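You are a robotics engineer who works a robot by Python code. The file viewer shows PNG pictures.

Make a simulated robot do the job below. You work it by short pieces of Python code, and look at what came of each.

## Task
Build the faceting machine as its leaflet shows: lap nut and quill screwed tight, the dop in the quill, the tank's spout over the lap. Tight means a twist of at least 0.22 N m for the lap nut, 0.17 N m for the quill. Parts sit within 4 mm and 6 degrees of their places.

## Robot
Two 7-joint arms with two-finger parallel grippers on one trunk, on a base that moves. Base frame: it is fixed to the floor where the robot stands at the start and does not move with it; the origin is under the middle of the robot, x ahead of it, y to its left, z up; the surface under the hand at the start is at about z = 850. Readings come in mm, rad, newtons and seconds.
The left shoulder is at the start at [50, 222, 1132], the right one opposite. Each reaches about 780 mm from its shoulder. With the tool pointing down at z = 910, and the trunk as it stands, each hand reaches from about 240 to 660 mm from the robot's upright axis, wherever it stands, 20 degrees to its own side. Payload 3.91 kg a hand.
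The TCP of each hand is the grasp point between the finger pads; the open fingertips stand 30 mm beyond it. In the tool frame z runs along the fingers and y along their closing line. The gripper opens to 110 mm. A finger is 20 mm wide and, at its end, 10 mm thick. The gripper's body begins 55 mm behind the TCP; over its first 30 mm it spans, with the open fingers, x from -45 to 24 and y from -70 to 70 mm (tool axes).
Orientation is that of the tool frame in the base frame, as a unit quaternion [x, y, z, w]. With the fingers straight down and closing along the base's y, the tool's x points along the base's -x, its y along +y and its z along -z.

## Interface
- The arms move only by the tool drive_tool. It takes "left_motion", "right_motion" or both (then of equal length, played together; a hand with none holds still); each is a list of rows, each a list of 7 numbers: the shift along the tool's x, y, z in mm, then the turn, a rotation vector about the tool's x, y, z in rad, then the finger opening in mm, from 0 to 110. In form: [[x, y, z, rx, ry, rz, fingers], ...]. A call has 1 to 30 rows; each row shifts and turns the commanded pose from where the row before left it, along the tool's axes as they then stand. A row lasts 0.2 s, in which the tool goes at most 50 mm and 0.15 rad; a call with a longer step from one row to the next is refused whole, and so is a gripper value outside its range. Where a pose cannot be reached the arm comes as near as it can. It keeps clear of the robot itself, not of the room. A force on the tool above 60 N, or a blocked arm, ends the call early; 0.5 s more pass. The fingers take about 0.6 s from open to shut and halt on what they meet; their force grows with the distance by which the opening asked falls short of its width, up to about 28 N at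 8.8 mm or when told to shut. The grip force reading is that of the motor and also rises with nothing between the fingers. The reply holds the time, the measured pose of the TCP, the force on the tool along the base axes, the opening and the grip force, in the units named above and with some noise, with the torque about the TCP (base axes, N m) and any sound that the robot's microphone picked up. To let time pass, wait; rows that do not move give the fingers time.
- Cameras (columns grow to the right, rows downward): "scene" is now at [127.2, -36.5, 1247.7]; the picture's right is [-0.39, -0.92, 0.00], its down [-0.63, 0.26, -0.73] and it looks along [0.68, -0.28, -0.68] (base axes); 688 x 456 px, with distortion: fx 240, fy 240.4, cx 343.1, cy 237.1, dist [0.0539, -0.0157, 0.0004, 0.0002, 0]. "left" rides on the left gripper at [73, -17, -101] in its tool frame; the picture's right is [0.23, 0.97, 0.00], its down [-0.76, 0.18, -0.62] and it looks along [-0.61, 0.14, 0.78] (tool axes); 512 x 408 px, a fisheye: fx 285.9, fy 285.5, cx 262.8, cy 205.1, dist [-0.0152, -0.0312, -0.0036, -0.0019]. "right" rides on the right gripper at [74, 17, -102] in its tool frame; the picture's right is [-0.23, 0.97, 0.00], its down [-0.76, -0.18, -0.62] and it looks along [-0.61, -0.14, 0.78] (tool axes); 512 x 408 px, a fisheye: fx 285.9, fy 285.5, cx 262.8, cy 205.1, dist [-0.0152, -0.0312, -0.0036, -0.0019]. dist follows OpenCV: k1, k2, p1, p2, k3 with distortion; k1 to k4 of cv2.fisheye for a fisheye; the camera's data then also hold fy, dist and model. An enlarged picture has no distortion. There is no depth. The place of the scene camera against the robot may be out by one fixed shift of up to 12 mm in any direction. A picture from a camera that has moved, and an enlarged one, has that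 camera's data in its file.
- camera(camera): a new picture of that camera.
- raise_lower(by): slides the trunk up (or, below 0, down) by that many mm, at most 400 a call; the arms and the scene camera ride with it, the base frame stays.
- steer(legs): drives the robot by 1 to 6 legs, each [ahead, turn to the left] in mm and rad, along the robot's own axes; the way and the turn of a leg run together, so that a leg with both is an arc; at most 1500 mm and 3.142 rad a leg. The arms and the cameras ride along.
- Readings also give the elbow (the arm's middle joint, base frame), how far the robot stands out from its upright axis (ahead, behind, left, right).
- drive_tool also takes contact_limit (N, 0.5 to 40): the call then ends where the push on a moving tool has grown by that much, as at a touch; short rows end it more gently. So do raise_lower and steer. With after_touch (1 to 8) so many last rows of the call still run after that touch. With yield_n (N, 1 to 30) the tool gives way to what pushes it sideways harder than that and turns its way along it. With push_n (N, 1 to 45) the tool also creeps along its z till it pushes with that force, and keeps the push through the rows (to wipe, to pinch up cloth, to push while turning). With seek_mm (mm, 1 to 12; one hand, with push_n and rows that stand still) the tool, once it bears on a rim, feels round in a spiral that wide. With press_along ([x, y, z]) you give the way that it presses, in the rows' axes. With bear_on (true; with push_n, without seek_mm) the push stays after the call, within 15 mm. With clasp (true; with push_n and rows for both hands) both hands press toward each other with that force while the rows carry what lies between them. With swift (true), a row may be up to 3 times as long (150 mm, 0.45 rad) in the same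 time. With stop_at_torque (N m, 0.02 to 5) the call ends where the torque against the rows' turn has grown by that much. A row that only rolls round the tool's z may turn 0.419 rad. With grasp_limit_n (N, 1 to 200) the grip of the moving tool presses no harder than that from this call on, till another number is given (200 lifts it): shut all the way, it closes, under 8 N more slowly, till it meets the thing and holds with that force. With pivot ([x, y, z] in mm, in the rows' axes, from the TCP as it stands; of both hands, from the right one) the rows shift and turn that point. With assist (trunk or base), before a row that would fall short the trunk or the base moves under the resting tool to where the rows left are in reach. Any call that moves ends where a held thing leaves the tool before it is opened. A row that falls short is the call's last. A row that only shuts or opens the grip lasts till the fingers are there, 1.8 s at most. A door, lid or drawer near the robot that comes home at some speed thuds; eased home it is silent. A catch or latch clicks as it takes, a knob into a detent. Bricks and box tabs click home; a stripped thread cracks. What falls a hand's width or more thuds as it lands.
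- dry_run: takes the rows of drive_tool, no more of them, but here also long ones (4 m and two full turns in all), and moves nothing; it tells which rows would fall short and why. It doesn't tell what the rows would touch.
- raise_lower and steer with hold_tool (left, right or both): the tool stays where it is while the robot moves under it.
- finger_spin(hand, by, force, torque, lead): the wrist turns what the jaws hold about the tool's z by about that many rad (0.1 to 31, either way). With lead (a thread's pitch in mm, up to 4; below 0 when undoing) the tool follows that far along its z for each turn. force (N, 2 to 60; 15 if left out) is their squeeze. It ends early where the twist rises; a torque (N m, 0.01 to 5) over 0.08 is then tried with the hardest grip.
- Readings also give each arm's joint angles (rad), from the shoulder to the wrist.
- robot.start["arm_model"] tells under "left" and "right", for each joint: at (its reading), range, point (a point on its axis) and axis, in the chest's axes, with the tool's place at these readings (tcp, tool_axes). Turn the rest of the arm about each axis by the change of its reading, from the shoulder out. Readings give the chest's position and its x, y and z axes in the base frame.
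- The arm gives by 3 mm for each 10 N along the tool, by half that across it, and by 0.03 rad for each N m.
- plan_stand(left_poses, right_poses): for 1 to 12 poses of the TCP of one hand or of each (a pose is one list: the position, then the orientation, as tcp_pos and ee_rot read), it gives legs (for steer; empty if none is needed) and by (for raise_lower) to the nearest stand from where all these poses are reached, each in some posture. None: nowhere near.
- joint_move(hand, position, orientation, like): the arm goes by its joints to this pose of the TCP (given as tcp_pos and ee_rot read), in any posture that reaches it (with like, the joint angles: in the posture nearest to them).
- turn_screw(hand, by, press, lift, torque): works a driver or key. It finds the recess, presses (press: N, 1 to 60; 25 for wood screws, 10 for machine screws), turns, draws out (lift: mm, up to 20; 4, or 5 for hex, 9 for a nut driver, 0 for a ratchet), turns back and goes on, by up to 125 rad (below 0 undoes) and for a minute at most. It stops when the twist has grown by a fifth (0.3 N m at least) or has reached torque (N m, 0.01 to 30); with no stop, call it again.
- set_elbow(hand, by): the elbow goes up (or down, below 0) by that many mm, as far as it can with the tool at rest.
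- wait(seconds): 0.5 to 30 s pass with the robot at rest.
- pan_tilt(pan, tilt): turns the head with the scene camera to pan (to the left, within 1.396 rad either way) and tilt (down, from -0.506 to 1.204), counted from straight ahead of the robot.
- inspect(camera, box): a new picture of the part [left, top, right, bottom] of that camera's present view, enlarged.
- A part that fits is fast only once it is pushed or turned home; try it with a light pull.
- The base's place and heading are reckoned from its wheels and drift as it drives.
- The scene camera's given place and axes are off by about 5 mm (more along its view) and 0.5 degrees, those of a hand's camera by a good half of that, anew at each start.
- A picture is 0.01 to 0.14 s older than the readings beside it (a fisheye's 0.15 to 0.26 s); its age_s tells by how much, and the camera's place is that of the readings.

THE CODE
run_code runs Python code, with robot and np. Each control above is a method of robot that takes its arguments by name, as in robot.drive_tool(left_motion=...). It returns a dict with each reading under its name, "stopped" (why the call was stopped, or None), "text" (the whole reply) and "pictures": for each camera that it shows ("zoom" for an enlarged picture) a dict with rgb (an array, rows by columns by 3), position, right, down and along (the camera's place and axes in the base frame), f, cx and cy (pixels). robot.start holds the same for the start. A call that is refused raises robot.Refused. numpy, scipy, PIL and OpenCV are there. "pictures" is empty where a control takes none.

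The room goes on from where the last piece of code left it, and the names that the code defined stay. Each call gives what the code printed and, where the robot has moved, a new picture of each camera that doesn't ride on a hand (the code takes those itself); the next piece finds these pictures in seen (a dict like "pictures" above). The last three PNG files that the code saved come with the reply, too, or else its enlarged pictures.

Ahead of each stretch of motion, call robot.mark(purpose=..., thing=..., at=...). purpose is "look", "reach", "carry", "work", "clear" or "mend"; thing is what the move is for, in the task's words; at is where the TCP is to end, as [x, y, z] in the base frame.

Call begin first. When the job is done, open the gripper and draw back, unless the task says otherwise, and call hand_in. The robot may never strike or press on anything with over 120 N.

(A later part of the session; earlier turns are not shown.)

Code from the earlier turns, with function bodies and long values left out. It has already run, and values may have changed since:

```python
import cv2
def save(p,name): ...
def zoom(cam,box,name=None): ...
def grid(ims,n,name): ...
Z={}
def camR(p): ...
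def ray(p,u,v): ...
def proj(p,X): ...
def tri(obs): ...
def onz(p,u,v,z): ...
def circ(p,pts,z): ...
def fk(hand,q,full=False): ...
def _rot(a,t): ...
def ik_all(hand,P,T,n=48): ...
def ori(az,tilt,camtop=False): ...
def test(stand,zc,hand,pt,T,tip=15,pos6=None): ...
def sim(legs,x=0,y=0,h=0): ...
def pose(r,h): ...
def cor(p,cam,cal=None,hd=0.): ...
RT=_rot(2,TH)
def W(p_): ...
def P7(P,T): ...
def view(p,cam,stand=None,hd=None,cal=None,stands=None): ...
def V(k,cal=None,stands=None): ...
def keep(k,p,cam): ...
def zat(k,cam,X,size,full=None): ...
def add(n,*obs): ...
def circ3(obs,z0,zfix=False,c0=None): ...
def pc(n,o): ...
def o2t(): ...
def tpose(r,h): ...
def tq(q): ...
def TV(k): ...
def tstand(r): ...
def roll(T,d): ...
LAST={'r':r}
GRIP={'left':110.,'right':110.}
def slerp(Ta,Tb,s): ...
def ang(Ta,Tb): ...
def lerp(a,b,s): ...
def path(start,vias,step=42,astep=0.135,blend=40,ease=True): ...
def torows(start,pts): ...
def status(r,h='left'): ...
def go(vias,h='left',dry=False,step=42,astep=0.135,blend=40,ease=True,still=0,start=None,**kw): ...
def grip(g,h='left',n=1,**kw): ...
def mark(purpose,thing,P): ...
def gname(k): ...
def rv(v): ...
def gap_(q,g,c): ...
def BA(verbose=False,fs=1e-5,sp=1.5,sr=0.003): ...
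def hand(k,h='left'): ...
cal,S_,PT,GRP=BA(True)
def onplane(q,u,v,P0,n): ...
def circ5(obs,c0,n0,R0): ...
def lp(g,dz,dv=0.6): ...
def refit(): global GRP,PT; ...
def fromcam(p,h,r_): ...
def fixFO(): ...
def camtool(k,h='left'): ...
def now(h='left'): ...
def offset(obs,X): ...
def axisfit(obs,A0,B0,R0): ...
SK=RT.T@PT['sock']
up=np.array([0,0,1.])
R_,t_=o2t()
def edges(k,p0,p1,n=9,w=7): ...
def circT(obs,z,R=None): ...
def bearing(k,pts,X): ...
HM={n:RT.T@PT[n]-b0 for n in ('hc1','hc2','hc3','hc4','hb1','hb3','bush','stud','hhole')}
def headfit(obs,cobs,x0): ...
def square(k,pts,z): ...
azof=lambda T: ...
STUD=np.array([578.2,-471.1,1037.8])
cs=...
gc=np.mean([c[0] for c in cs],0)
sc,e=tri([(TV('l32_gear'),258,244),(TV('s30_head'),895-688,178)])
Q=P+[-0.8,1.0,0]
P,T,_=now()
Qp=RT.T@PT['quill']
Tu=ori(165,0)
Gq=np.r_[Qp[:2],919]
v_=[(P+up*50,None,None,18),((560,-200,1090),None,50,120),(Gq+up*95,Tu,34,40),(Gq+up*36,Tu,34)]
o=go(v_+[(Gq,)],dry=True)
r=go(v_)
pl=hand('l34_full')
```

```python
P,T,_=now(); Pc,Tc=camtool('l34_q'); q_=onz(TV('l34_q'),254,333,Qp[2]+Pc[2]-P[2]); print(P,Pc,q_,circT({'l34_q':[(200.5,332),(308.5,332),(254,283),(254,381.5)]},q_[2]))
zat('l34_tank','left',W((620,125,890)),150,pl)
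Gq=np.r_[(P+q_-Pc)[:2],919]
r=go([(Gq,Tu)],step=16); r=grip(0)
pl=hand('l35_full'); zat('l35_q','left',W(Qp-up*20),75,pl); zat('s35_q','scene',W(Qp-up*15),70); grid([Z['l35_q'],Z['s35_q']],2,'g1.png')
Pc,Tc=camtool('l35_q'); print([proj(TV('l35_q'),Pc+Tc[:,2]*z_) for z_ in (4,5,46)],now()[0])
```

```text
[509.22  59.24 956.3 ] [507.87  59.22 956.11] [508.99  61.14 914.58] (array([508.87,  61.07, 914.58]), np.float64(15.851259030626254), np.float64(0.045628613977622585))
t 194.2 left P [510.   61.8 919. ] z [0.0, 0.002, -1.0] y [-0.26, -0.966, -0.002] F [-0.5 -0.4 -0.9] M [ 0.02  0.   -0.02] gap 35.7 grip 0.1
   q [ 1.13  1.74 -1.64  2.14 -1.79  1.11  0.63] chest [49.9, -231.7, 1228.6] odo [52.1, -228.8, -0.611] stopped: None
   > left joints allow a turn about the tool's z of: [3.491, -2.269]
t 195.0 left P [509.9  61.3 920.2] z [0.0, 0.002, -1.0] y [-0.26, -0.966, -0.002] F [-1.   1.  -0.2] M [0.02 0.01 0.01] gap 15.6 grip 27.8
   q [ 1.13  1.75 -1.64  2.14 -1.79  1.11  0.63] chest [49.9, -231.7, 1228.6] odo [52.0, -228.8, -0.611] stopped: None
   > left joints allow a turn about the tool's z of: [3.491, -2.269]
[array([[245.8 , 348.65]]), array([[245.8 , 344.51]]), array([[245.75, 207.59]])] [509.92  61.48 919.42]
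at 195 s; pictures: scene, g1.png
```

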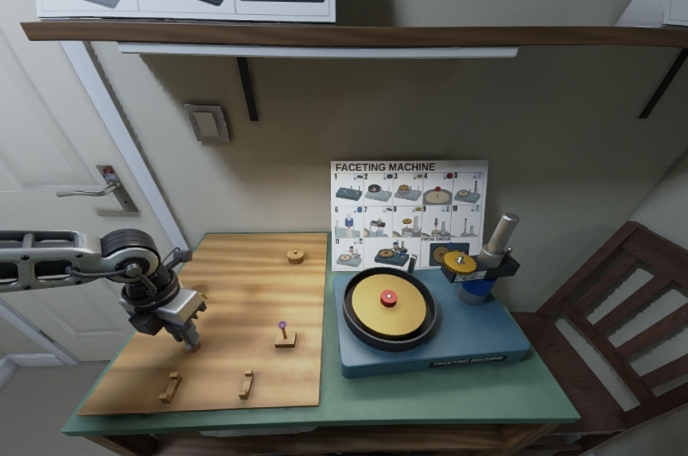

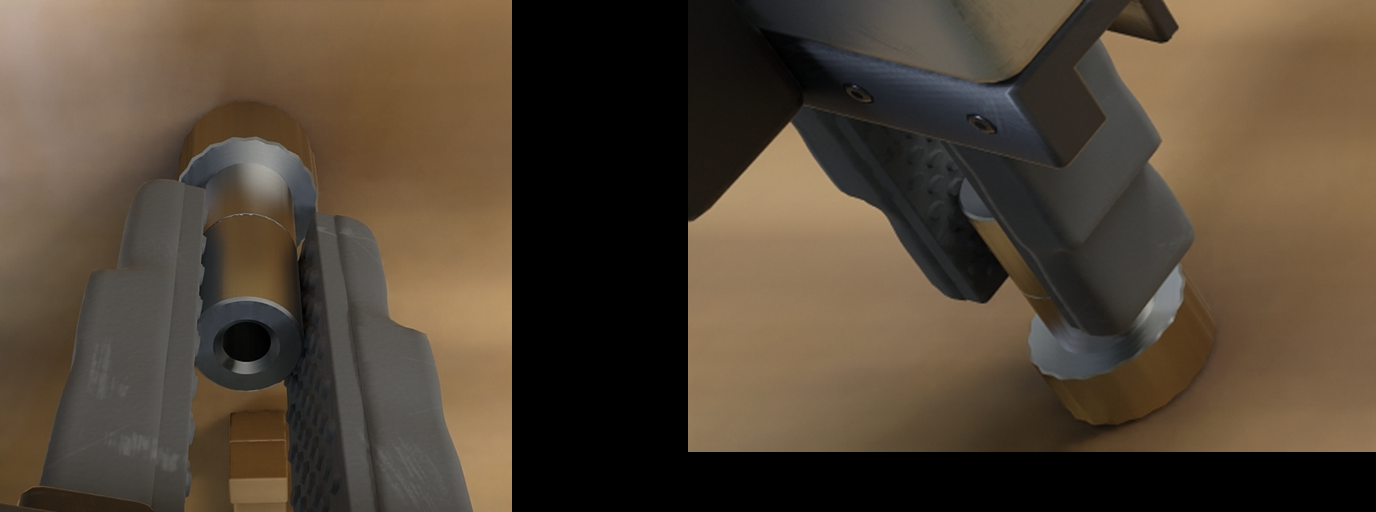

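```python
P,T,_=now(); Tu2=ori(232,0); Hq=STUD+up*(61.4+13)
v_=[(P+up*110,None,None,50),((565,-360,Hq[2]+16),Tu2,None,70),(Hq+up*16,Tu2,None,8),(Hq,Tu2)]
o=go(v_+[(Hq-up*25,),(Hq-up*26,ori(100,0)),(Hq-up*27,ori(-40,0))],dry=True); assert 'fall short' not in o['text']
mark('carry','quill',Hq-up*22)
r=go(v_,step=38)
pl=hand('l36_full'); zat('l36_q','left',W(STUD+up*25),100,pl); zat('s36_q','scene',W(STUD+up*15),70)
grid([Z['l36_q'],Z['s36_q']],2,'g1.png'); print(now()[0]-Hq)
```

```text
54 rows: every row is in reach
t 199.5 left P [ 579.  -471.7 1113.3] z [0.002, 0.004, -1.0] y [0.789, -0.614, -0.0] F [-1.4  0.8 -1.4] M [-0.01 -0.01  0.03] gap 15.6 grip 28.0
   q [ 1.67 -0.11 -1.44  0.71 -1.6   1.72  2.18] chest [50.3, -230.4, 1230.5] odo [52.1, -228.8, -0.611] stopped: None
   > left joints allow a turn about the tool's z of: [5.061, -0.698]
[0.29 0.1  0.59]
at 199 s; pictures: scene, g1.png
```

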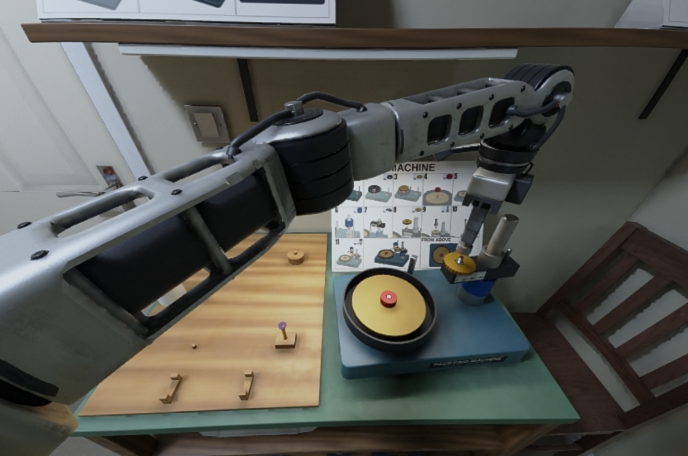

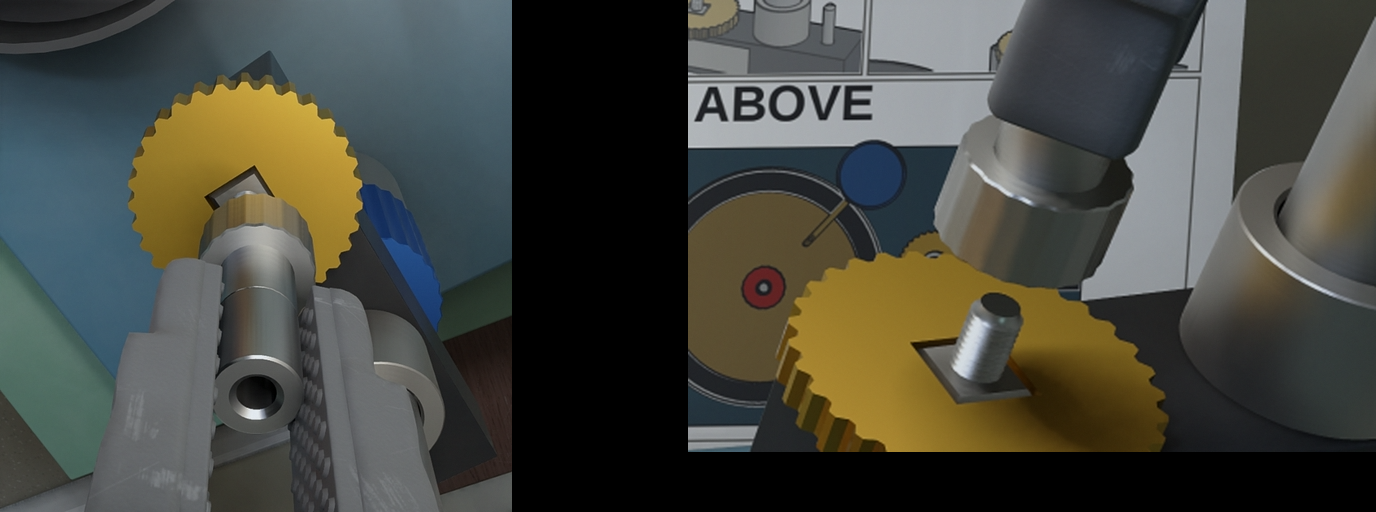

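```python
def bmove(obs,X):
    A=[];b=[]
    for k,pa,pt in obs:
        a,n=bearing(k,pa,X); t,_=bearing(k,pt,X); print(k,a,t,n); A.append(n); b.append(t.mean()-a.mean())
    x=np.linalg.lstsq(np.array(A),np.array(b),rcond=None)[0]; print('move',x); return np.r_[x,0]
d=bmove([('l36_q',[(200,250),(315.5,268)],[(128,185),(364,186)]),('s36_q',[(935-688,212),(1131-688,200)],[(968-688,308),(1021-688,322)])],STUD)
print(bearing('l36_q',[(255.5,396)],STUD))
assert np.linalg.norm(d)<4
P,T,_=now(); Q=P+d
r=go([(Q-up*9,T,None,3),(Q-up*29,T)],step=2.6,contact_limit=3); P0=now()[0]; print(P0-P)
pl=hand('l37_full'); zat('l37_q','left',W(STUD+up*10),100,pl); zat('s37_q','scene',W(STUD),70); grid([Z['l37_q'],Z['s37_q']],2,'g1.png')
```

```text
l36_q [-12.98  12.18] [-32.22  26.59] [ 0.91 -0.42]
s36_q [ 13.62 -11.35] [ 4.08 -3.8 ] [0.57 0.82]
move [-2.44  0.49]
(array([-0.64]), array([ 0.91, -0.42]))
t 202.1 left P [ 577.8 -471.  1091.4] z [-0.001, -0.003, -1.0] y [0.79, -0.613, 0.001] F [-0.6 -1.3 -0.1] M [-0.04  0.01  0.  ] gap 15.6 grip 27.6
   q [ 1.63 -0.09 -1.46  0.75 -1.61  1.69  2.2 ] chest [50.3, -230.4, 1230.5] odo [52.1, -228.8, -0.611] stopped: stopped in row 11 (left hand): the force on the tool changed by as much as was asked; the commanded pose now lies on the row's line, as far along as the tool got
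   > left joints allow a turn about the tool's z of: [5.061, -0.698]
   > stopped in row 11 (left hand): the force on the tool changed by as much as was asked; the commanded pose now lies on the row's line, as far along as the tool got
[ -1.1   -0.05 -21.07]
at 202 s; pictures: scene, g1.png
```

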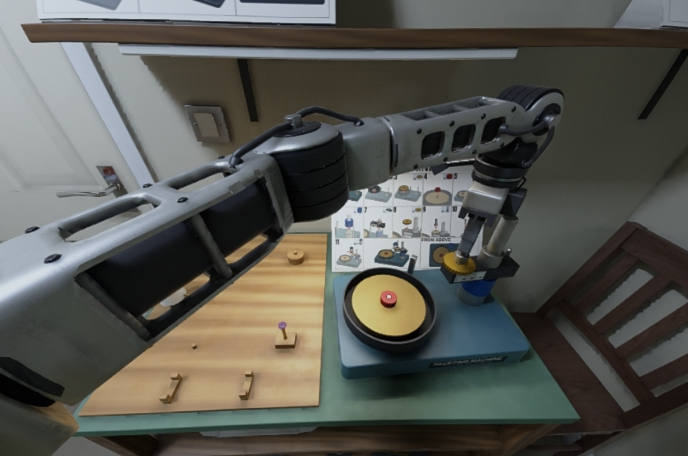

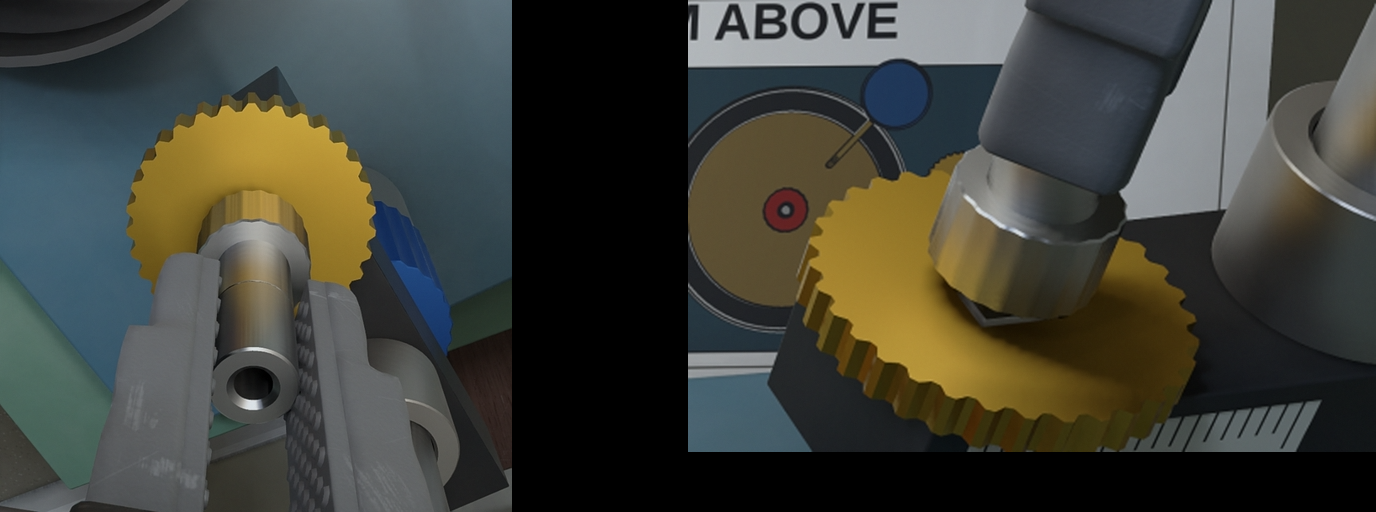

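```python
mark('work','quill',P0-up*6)
r=robot.drive_tool(left_motion=[[0,0,0,0,0,0.2,0]]+[[0,0,0,0,0,0.36,0]]*12+[[0,0,0,0,0,0.2,0]],push_n=3,stop_at_torque=0.15); LAST['r']=r; status(r); print(now()[0]-P0)
pl=hand('l38_full'); zat('l38_q','left',W(STUD+up*10),100,pl); zat('s38_q','scene',W(STUD),70); grid([Z['l38_q'],Z['s38_q']],2,'g1.png')
```

```text
t 205.3 left P [ 579.  -470.2 1089.4] z [0.001, -0.004, -1.0] y [0.619, 0.785, -0.003] F [ 0.7 -2.1  0.6] M [-0.26  0.01  0.04] gap 15.6 grip 27.7
   q [ 1.64 -0.08 -1.5   0.77 -1.57  1.66 -2.52] chest [50.2, -230.6, 1230.4] odo [52.0, -228.9, -0.611] stopped: None
   > left joints allow a turn about the tool's z of: [0.349, -5.411]
[ 1.26  0.58 -1.69]
at 205 s; pictures: scene, g1.png
```

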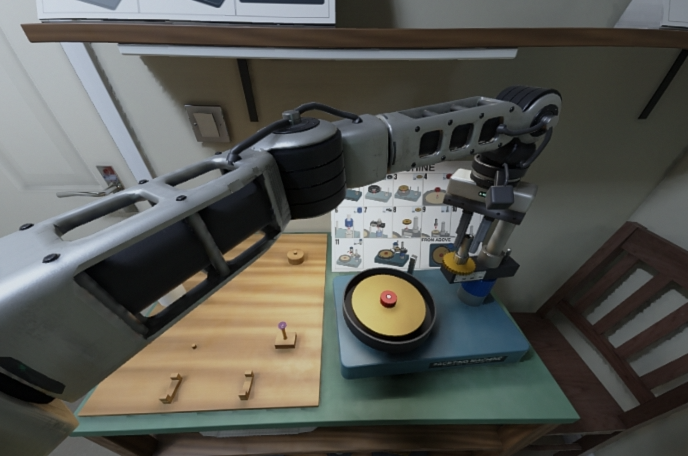

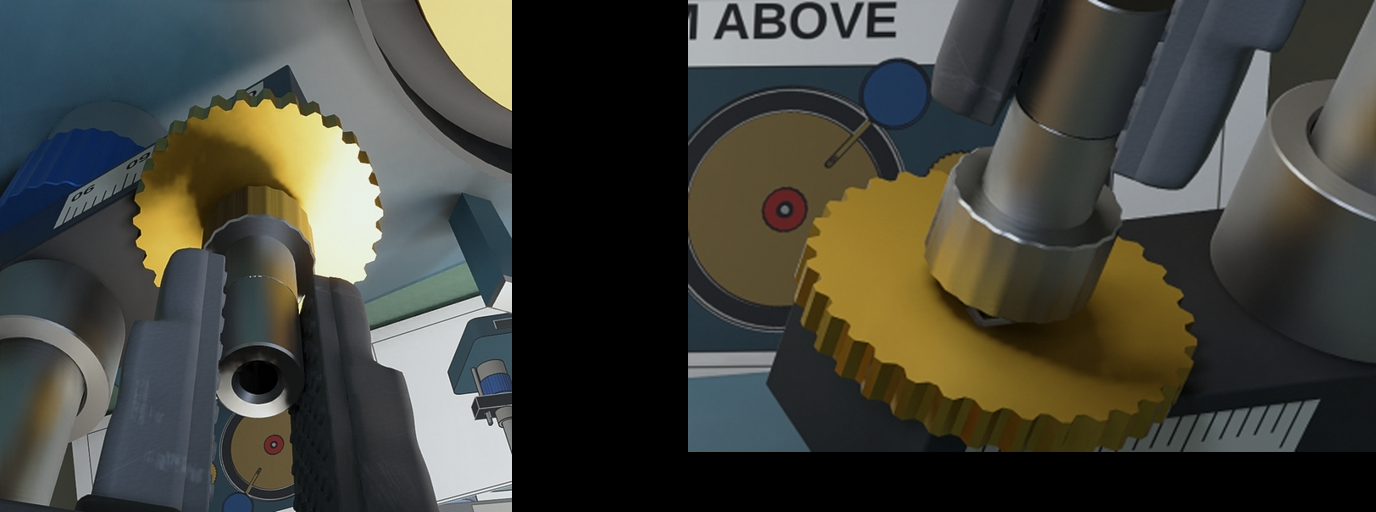

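```python
r=robot.finger_spin(hand='left',by=30,force=15,torque=0.24,lead=1.25); LAST['r']=r; GRIP['left']=r['left_finger_gap']; status(r); print(now()[0]-P0)
pl=hand('l39_full'); zat('l39_q','left',W(STUD+up*10),100,pl); zat('s39_q','scene',W(STUD),70); grid([Z['l39_q'],Z['s39_q']],2,'g1.png')
```

```text
t 261.5 left P [ 581.6 -471.3 1085. ] z [0.002, -0.0, -1.0] y [-0.509, -0.861, -0.001] F [-0.4 -0.2  0.5] M [0.02 0.01 0.02] gap 25.3 grip 0.0
   q [ 1.67 -0.09 -1.58  0.73 -1.49  1.62  0.74] chest [50.2, -230.3, 1230.5] odo [52.1, -228.9, -0.611] stopped: the twist at the wrist rose to the torque asked for
   > fingers rolled: 20.455
   > strokes: 10
   > stopped: the twist at the wrist rose to the torque asked for
[ 4.14 -0.14 -6.8 ]
at 262 s; pictures: scene, g1.png
```

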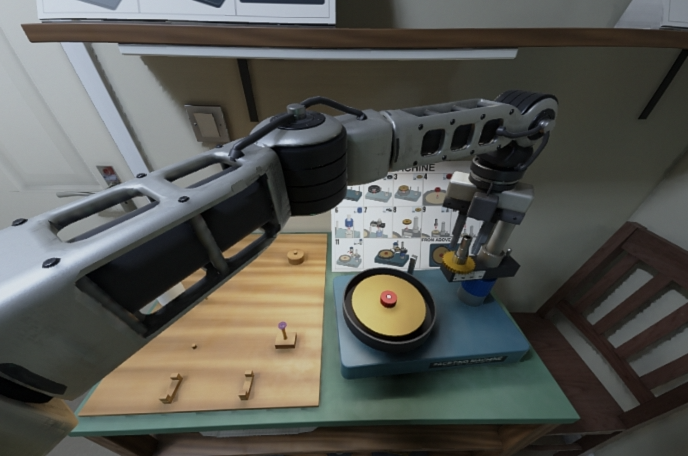

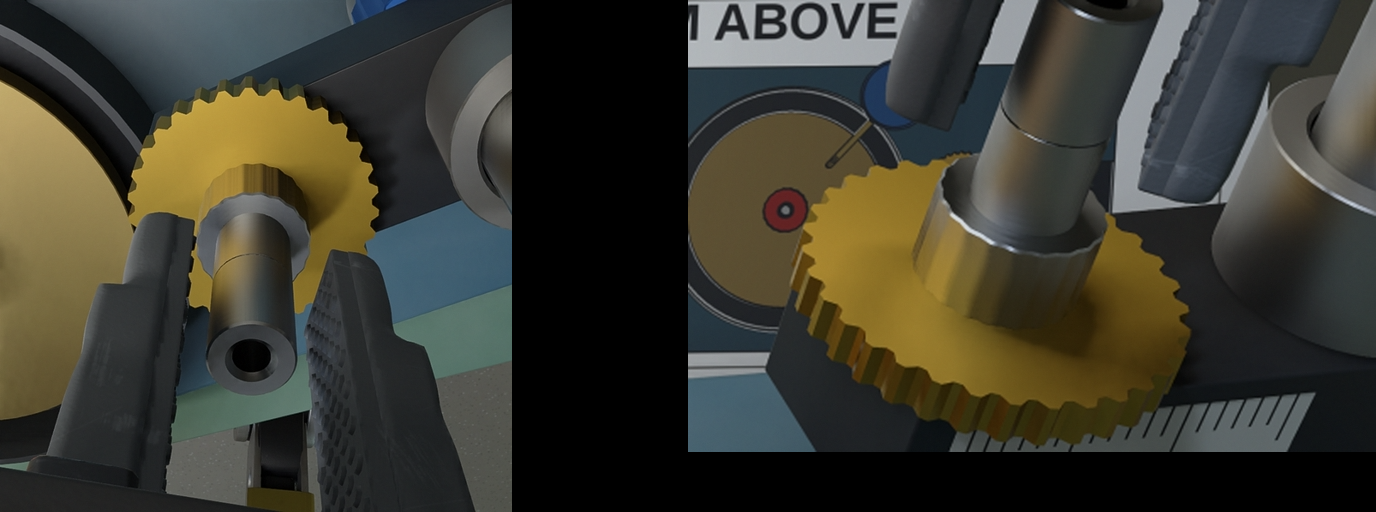

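```python
zat('s39_head','scene',W(SK+[-5,20,75]),120); zat('s39_nut','scene',W((600,-380,950)),150); grid([Z['s39_head'],Z['s39_nut']],2,'g1.png')
zat('l39_mast','left',W(SK+[0,0,120]),130,pl); grid([pl,Z['l39_mast']],2,'g2.png')
print(proj(V('s39_nut'),[PT['spin'],PT['posttop']]))
```

```text
[[242.42 332.14]
 [409.46  66.44]]
at 262 s; pictures: g1.png, g2.png
```

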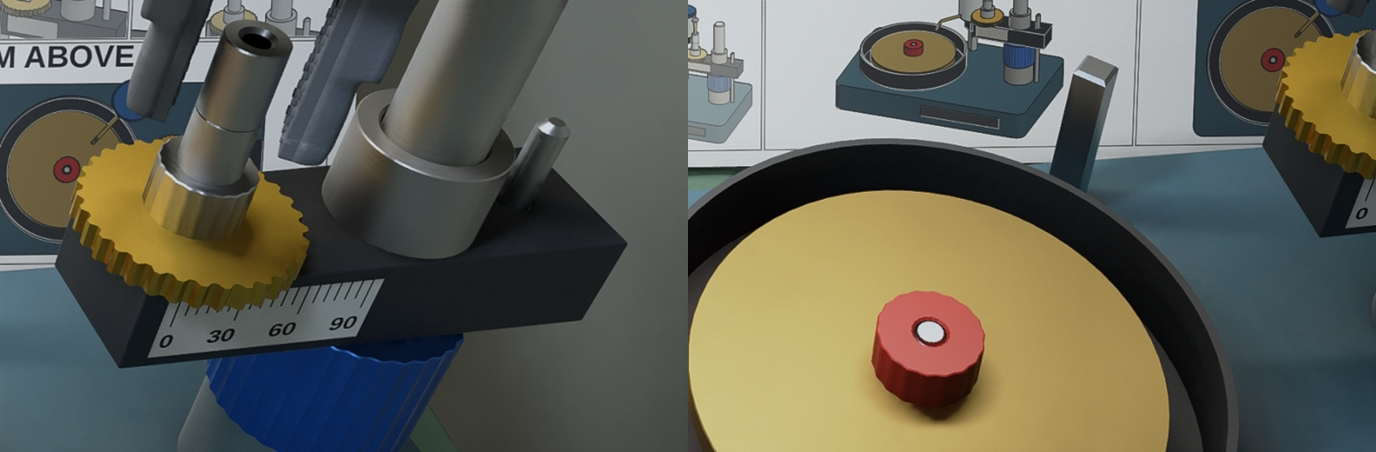

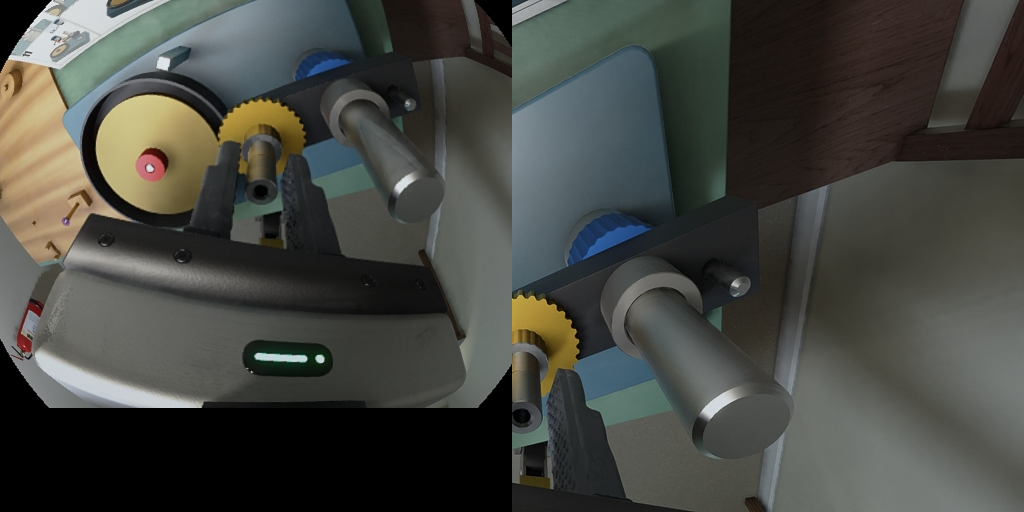

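```python
xh=headfit([('s39_head',n,u,v) for n,u,v in (('hb1',581,320),('hc1',628,243),('hb3',121,368),('hb4',55,264))],[],SK+up*45)
print('stud by head',xh[:3]+_rot(2,xh[5])@HM['stud'])
QT,e=tri([(TV('l39_q'),251.5,360),(TV('s39_head'),257,39)]); print('quill top',QT,e)
rd,e=tri([(TV('l39_mast'),740-512,287),(TV('s39_head'),558,121)]); print('rod',rd,e)
mt,e=tri([(TV('l39_mast'),746-512,427),(TV('s26_mast'),425,24)]); print('mast top',mt,e)
sp,e=tri([(TV('l39_full'),150,168),(TV('s39_nut'),930-688,332)]); print('spin',sp,e)
a=(rd-sp)[:2]; a/=np.linalg.norm(a); n=np.array([-a[1],a[0]]); print(np.degrees(np.arctan2(a[1],a[0])),'quill off',(QT-sp)[:2]@n,'mast off',(mt-sp)[:2]@n)
```

```text
[ 586.51 -531.88  988.77] [ 0.18 -0.38  6.49] [ 0.   0.   0.  19.2] [ 0.  -0.5  0.1  0.5  0.2 -0.4 -0.3  0.3  0.   0.   0.   0. ]
stud by head [ 579.38 -470.21 1040.03]
quill top [ 581.   -470.37 1081.98] [0.33 0.33]
rod [ 590.52 -565.72 1045.86] [0.65 0.65]
mast top [ 587.69 -532.79 1121.28] [0.01 0.01]
spin [ 556.45 -339.81  948.98] [0.33 0.33]
-81.42337501348905 quill off 4.802556244124399 mast off 2.1058570224791646
at 262 s; pictures: none, as the robot has not moved
```

```python
P,T,_=now(); Q=P+np.array([-0.99,-0.13,0])*3.0
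mark('mend','quill',Q)
r=grip(0,grasp_limit_n=6)
P,T,_=now(); r=go([(P+np.array([-0.99,-0.13,0])*3.0,_rot(2,np.radians(1.5))@T)],step=1.2,contact_limit=5)
pl=hand('l40_full'); zat('l40_q','left',W(STUD+up*10),100,pl); zat('s40_head','scene',W(SK+[-5,20,75]),120); grid([Z['l40_q'],Z['s40_head']],2,'g1.png'); print(now()[0]-P,[(Z[k]['cx'],Z[k]['cy'],Z[k]['f']) for k in ('s30_head','s39_head','s40_head')])
```

```text
t 262.7 left P [ 581.4 -471.5 1085.1] z [-0.0, -0.002, -1.0] y [-0.509, -0.861, 0.002] F [-0.2 -1.2 -0.1] M [-0.04  0.03 -0.03] gap 15.6 grip 6.7
   q [ 1.67 -0.09 -1.58  0.73 -1.49  1.62  0.74] chest [50.3, -230.4, 1230.5] odo [52.1, -228.8, -0.611] stopped: None
   > left joints allow a turn about the tool's z of: [3.665, -2.269]
t 264.0 left P [ 581.  -471.1 1085.2] z [0.002, -0.002, -1.0] y [-0.485, -0.874, 0.001] F [ 0.8  0.6 -0.8] M [ 0.01 -0.03  0.03] gap 15.6 grip 6.9
   q [ 1.67 -0.09 -1.58  0.75 -1.49  1.62  0.78] chest [50.4, -230.4, 1230.5] odo [52.1, -228.8, -0.611] stopped: None
   > left joints allow a turn about the tool's z of: [3.665, -2.269]
[-1.64  0.25  0.08] [(-672.4, 38.1, 1802.4), (-652.3, 37.6, 1773.4), (-655.7, 37.6, 1773.4)]
at 264 s; pictures: scene, g1.png
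```

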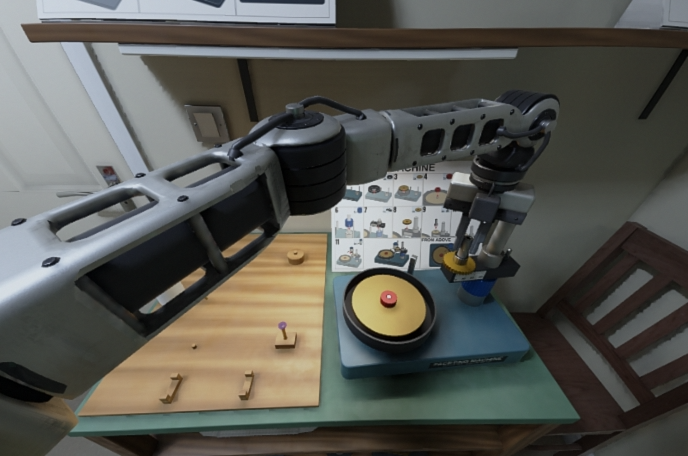

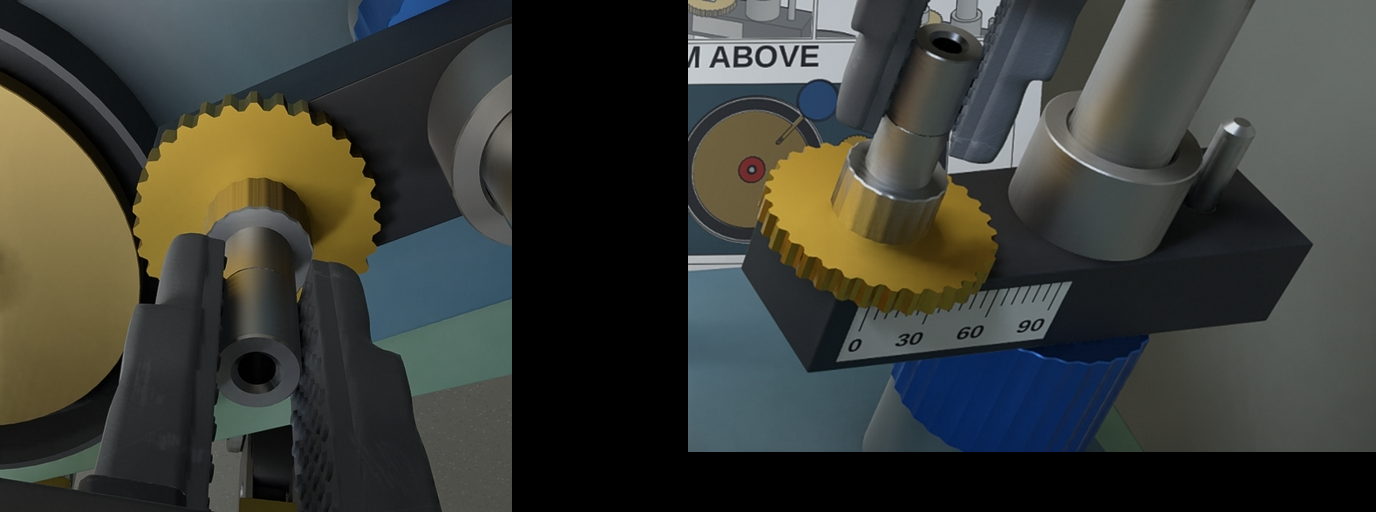

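```python
QT,e=tri([(TV('l40_q'),257,372),(TV('s40_head'),949-688,43)]); print('quill top',QT,e)
xh=headfit([('s40_head',n,u-688,v) for n,u,v in (('hb1',1266,320),('hc1',1313,244),('hb3',809,372),('hb4',741,268))],[],SK+up*45)
print(bearing('s40_head',[(949-688,43)],np.array([577.4,-470.7,1080])),bearing('l40_q',[(257,372)],np.array([577.4,-470.7,1080])),camtool('l40_q')[0])
```

```text
quill top [ 578.63 -470.76 1082.61] [0.24 0.24]
[ 586.27 -532.1   988.33] [ 0.2  -0.48  7.08] [ 0.   0.   0.  19.2] [-0.1 -0.1  0.1  0.1  0.  -0.1 -0.   0.1  0.   0.   0.   0. ]
(array([0.88]), array([0.57, 0.82])) (array([-0.04]), array([-0.27, -0.96])) [ 578.45 -471.08 1084.94]
at 264 s; pictures: none, as the robot has not moved
```

```python
DH=RT.T@PT['dophole']
def zon(k,u,v,X):
    o,d=ray(TV(k),u,v); t=((X-o)[:2]@d[:2])/(d[:2]@d[:2]); return o+t*d
print('girdle',tri([(TV('l26_dop'),317,230),(TV('l2_head'),214,94),(TV('s3_head'),349,325),(TV('s13_nut'),442.5,335)]))
print('cup top',tri([(TV('l26_dop'),310,233),(TV('s_head'),458,701-452),(TV('s13_nut'),443,341),(TV('s1_head'),1141-688,685-452)]))
print('apex',zon('s1_head',1145-688,656-452,DH),'cone start',zon('l26_dop',232,264,DH),zon('s1_head',1130-688,736-452,DH),'hole',zon('l26_dop',147,299,DH))
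print(circT({'l26_dop':[(270,228),(364,233),(318,183),(316,277)]},918),circT({'l26_dop':[(280,231),(340,236),(310,201),(310,265)]},914))
pl=hand('l41_full'); a=zat('s41_leaf','scene',W((770,-375,925)),130); grid([a,cv2.resize(np.asarray(Z['s2_sock']['rgb'])[0:170,130:290],None,fx=2.6,fy=2.6,interpolation=cv2.INTER_CUBIC)],2,'g1.png')
```

```text
girdle (array([ 515.53, -124.65,  918.74]), array([0.33, 0.38, 0.14, 0.54]))
cup top (array([ 515.57, -124.67,  917.03]), array([0.34, 0.29, 0.51, 0.69]))
apex [ 515.73 -124.42  926.  ] cone start [ 515.34 -124.47  898.23] [ 515.62 -124.77  897.79] hole [ 515.26 -124.32  872.64]
(array([ 514.91, -124.76,  918.  ]), np.float64(17.357687879587893), np.float64(0.254643112571999)) (array([ 512.77, -125.94,  914.  ]), np.float64(11.667988522542002), np.float64(0.014894850375879577))
at 264 s; pictures: g1.png
```

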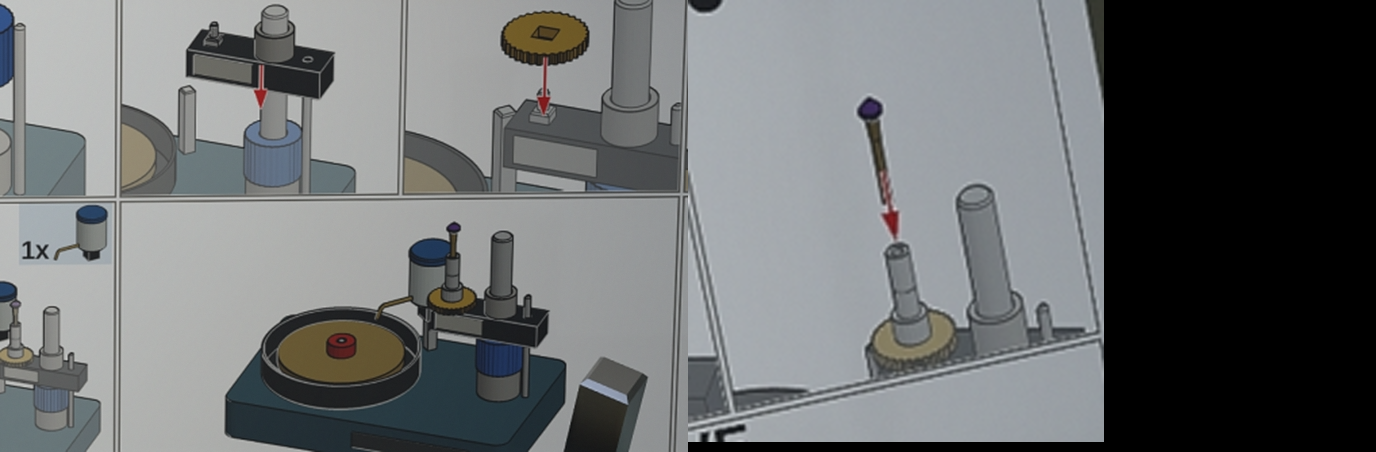

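```python
P,T,_=now(); Td=ori(190,0); DG=np.array([515.5,-124.65,918.7]); Gd=np.r_[DG[:2],938]
v_=[(P+up*50,None,None,15),((545,-290,1120),None,None,90),(Gd+up*85,Td,32,35),(Gd+up*30,Td,32)]
o=go(v_+[(Gd,)],dry=True); assert 'fall short' not in o['text']
mark('clear','quill',P+up*50); grip(30)
mark('reach','dop',Gd)
r=go(v_)
pl=hand('l42_full'); zat('l42_d','left',W(DG-up*10),75,pl); zat('s42_d','scene',W(DG),80)
grid([Z['l42_d'],Z['s42_d']],2,'g1.png'); print(proj(TV('l42_d'),DG),proj(TV('s42_d'),DG))
```

```text
15 rows: every row is in reach
t 264.5 left P [ 578.9 -470.9 1085.3] z [0.002, -0.002, -1.0] y [-0.485, -0.874, 0.001] F [-0.3  0.2  0.6] M [ 0.02 -0.01  0.02] gap 29.9 grip 0.0
   q [ 1.67 -0.09 -1.58  0.76 -1.49  1.62  0.78] chest [50.3, -230.3, 1230.5] odo [52.0, -228.8, -0.611] stopped: None
   > left joints allow a turn about the tool's z of: [3.665, -2.269]
t 267.8 left P [ 517.1 -124.5  970.1] z [-0.002, -0.0, -1.0] y [0.17, -0.986, -0.0] F [ 0.3 -0.4 -1.3] M [-0.02  0.04  0.02] gap 32.9 grip 0.0
   q [ 1.47  1.18 -1.72  2.19 -1.74  1.4   1.63] chest [51.4, -231.1, 1230.0] odo [52.0, -228.8, -0.611] stopped: None
   > left joints allow a turn about the tool's z of: [4.538, -1.396]
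[[259.48 303.85]] [[355.96 228.61]]
at 268 s; pictures: scene, g1.png
```

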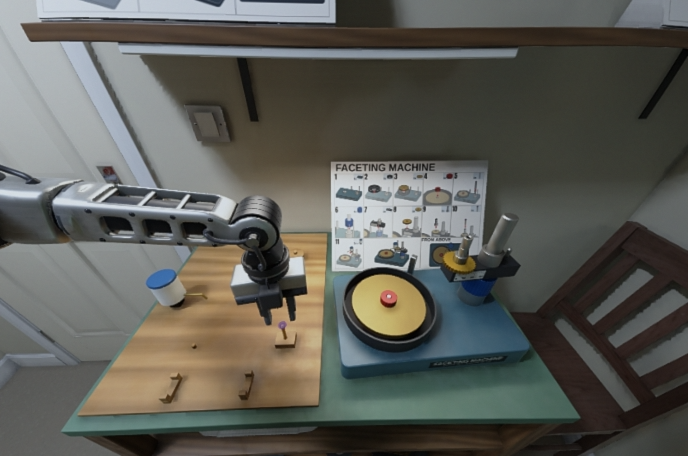

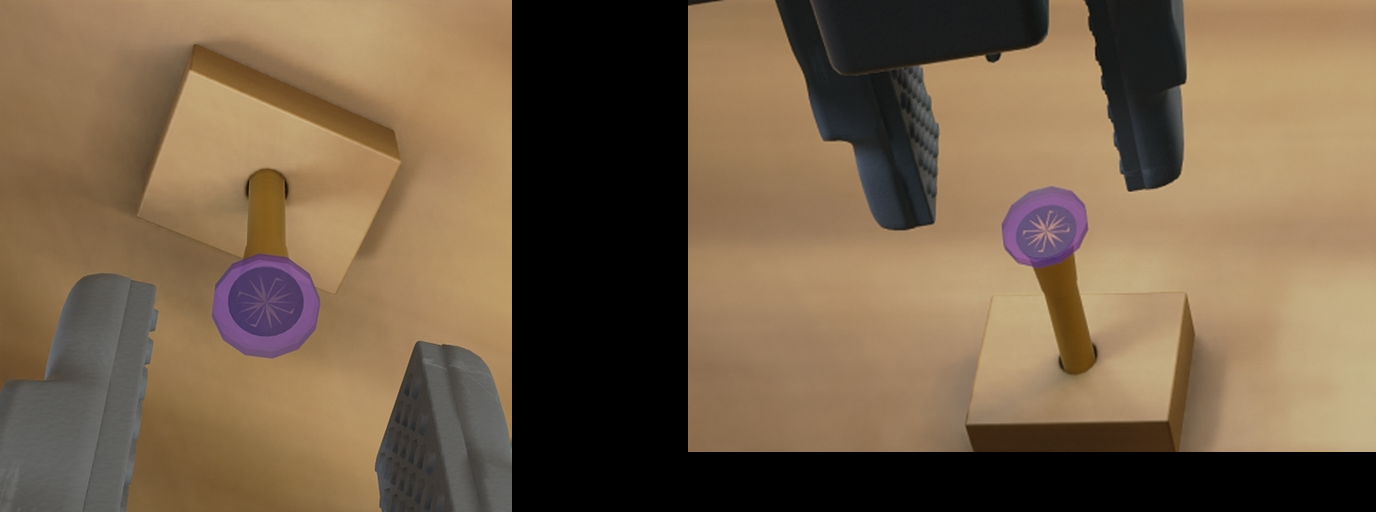

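```python
P,T,_=now(); Pc,Tc=camtool('l42_d'); q_=onz(TV('l42_d'),266,306,DG[2]+Pc[2]-P[2]); print(P,Pc,q_)
Gd=np.r_[(P+q_-Pc)[:2],937]
r=go([(Gd,Td)],step=14); r=grip(0,grasp_limit_n=10)
pl=hand('l43_full'); zat('l43_d','left',W(DG-up*15),75,pl); zat('s43_d','scene',W(DG-up*15),70); grid([Z['l43_d'],Z['s43_d']],2,'g1.png')
```

```text
[ 516.58 -125.41  970.08] [ 516.11 -126.36  970.07] [ 515.54 -125.67  918.68]
t 269.0 left P [ 514.2 -124.8  935.9] z [-0.002, -0.0, -1.0] y [0.179, -0.984, -0.0] F [ 0.2 -0.2  0. ] M [-0.04  0.03 -0.01] gap 32.9 grip 0.0
   q [ 1.39  1.16 -1.76  2.15 -1.83  1.32  1.65] chest [51.4, -231.1, 1230.0] odo [52.0, -228.8, -0.611] stopped: None
   > left joints allow a turn about the tool's z of: [4.712, -1.396]
t 270.9 left P [ 514.1 -125.   935.9] z [-0.001, 0.004, -1.0] y [0.177, -0.984, -0.004] F [-0.2 -0.6 -0.5] M [ 0.02 -0.01 -0.01] gap 15.0 grip 8.2
   q [ 1.39  1.16 -1.76  2.15 -1.83  1.33  1.65] chest [51.5, -231.1, 1230.0] odo [52.1, -228.8, -0.611] stopped: None
   > left joints allow a turn about the tool's z of: [4.712, -1.396]
at 271 s; pictures: scene, g1.png
```

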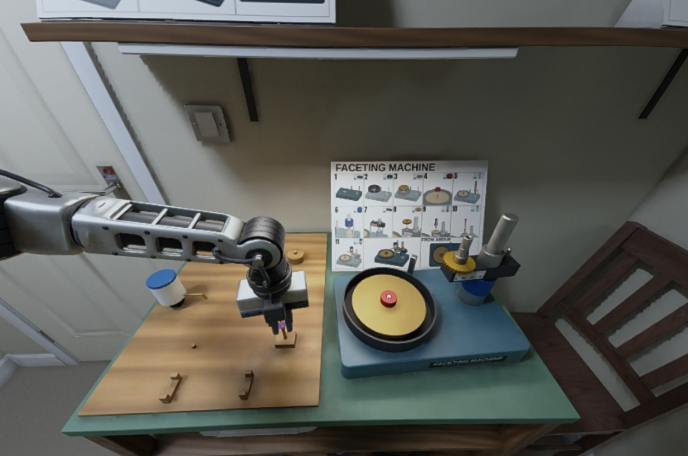

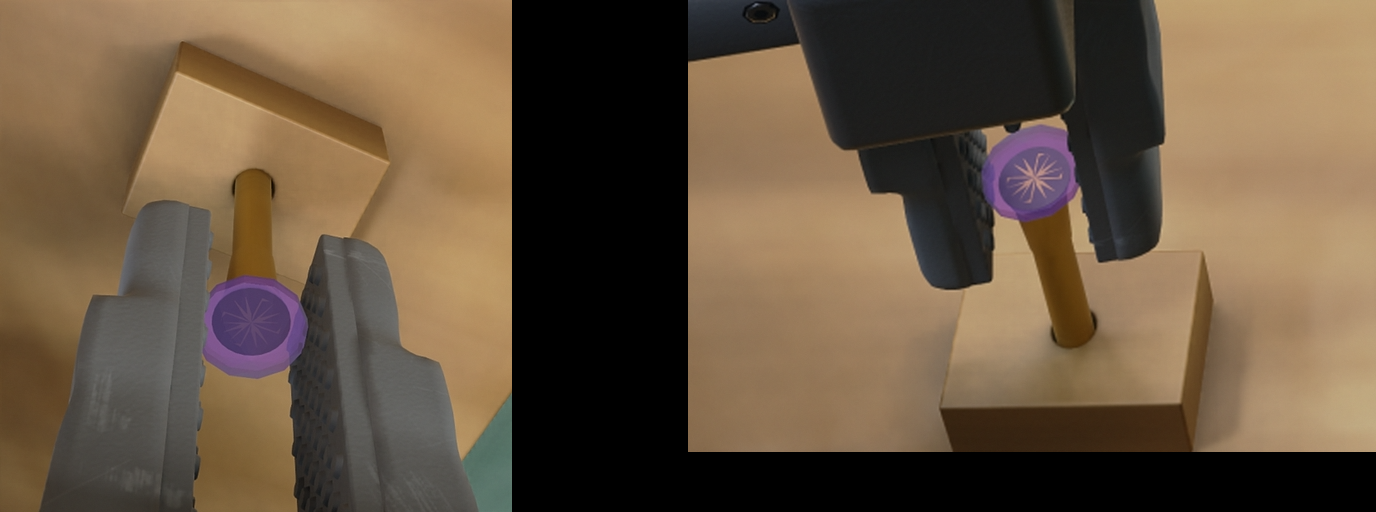

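```python
P,T,_=now(); Td2=ori(222,0); Hd=QT+up*(P[2]-858+7)
v_=[(P+up*35,None,None,8),(P+[4,-25,130],None,None,40),((566,-380,Hd[2]+10),Td2,None,50),(Hd+up*10,Td2,None,5),(Hd,Td2)]
o=go(v_+[(Hd-up*35,)],dry=True); assert 'fall short' not in o['text']
mark('carry','dop',Hd-up*32)
r=go(v_,step=28)
pl=hand('l44_full'); zat('l44_d','left',W(QT+up*28),75,pl); zat('s44_d','scene',W(QT+up*25),70); grid([Z['l44_d'],Z['s44_d']],2,'g1.png'); print(now()[0]-Hd)
```

```text
15 rows: every row is in reach
t 275.5 left P [ 578.  -469.9 1167.9] z [0.001, -0.002, -1.0] y [0.67, -0.742, 0.002] F [-0.1  0.7 -0.4] M [ 0.03 -0.02  0.01] gap 15.0 grip 8.6
   q [ 1.82 -0.15 -1.57  0.6  -1.4   1.75  1.95] chest [51.3, -231.2, 1230.4] odo [52.0, -228.8, -0.611] stopped: None
   > left joints allow a turn about the tool's z of: [4.887, -1.047]
[-0.54  1.82  0.13]
at 275 s; pictures: scene, g1.png
```

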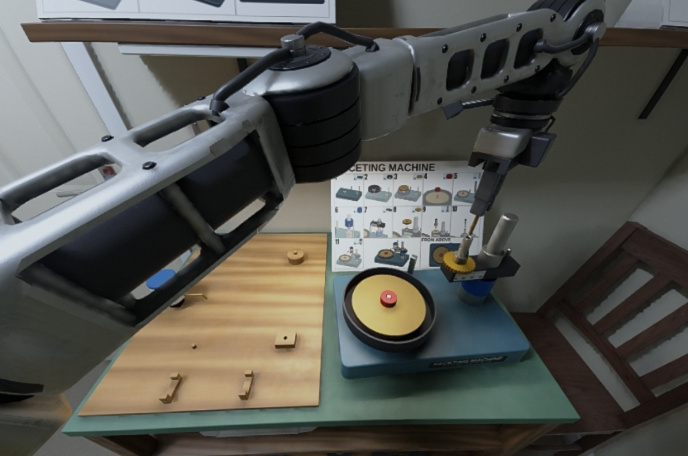

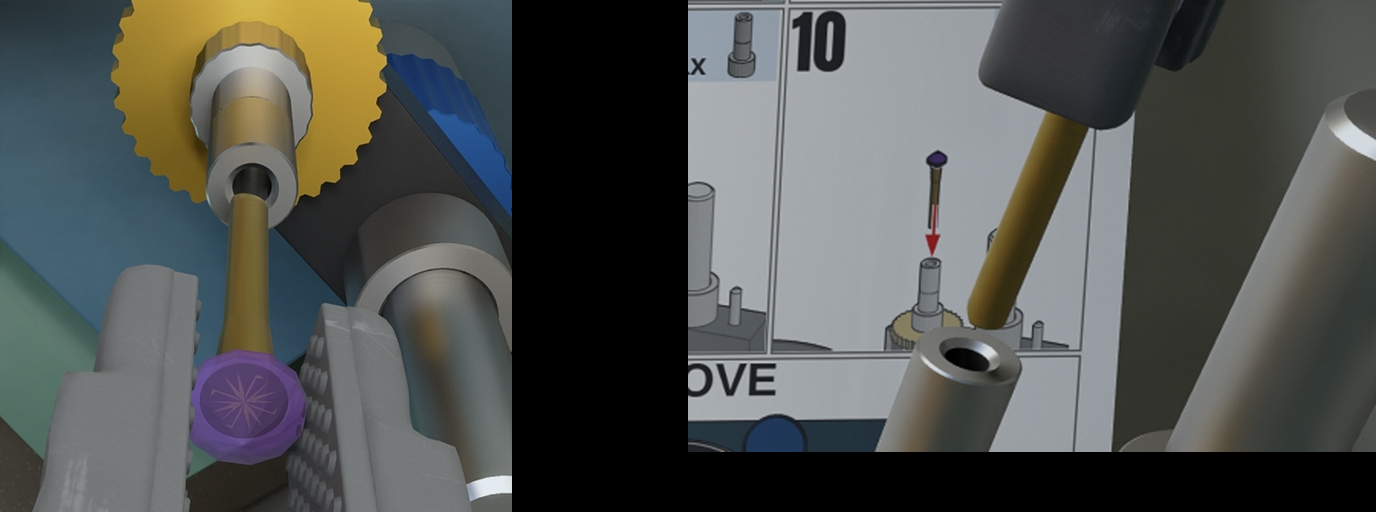

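```python
d=bmove([('l44_d',[(230,208),(268,208)],[(252,184)]),('s44_d',[(968-688,303),(1007-688,316)],[(968-688,354)])],QT)
d2=bmove([('l44_d',[(226,300),(269,300)],[(252,184)]),('s44_d',[(1043-688,118),(1087-688,130)],[(968-688,354)])],QT)
assert np.linalg.norm(d)<3 and np.linalg.norm(d-d2)<1.2
P,T,_=now(); Q=P+d
r=go([(Q-up*5,T,None,2),(Q+(d2-d)*.5-up*36,T)],step=2.6,contact_limit=2.5); print(now()[0]-P)
pl=hand('l45_full'); zat('l45_d','left',W(QT+up*15),75,pl); zat('s45_d','scene',W(QT+up*15),70); grid([Z['l45_d'],Z['s45_d']],2,'g1.png')
```

```text
l44_d [-4.31  2.18] [-0.48] [ 0.84 -0.55]
s44_d [ 3.89 -2.05] [1.13] [0.57 0.82]
move [ 0.6  -0.16]
l44_d [-4.63  1.75] [-0.48] [ 0.84 -0.55]
s44_d [ 3.66 -2.57] [1.13] [0.57 0.82]
move [ 1.11 -0.06]
t 279.0 left P [ 579.9 -470.5 1136.9] z [0.001, -0.002, -1.0] y [0.67, -0.742, 0.002] F [-0.5 -0.5  0.4] M [ 0.02 -0.02  0.01] gap 15.0 grip 8.4
   q [ 1.77 -0.12 -1.58  0.68 -1.42  1.7   1.99] chest [51.5, -231.1, 1230.3] odo [52.1, -228.8, -0.611] stopped: stopped in row 15 (left hand): the force on the tool changed by as much as was asked; the commanded pose now lies on the row's line, as far along as the tool got
   > left joints allow a turn about the tool's z of: [4.887, -1.047]
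   > stopped in row 15 (left hand): the force on the tool changed by as much as was asked; the commanded pose now lies on the row's line, as far along as the tool got
[  1.08  -1.79 -31.59]
at 279 s; pictures: scene, g1.png
```

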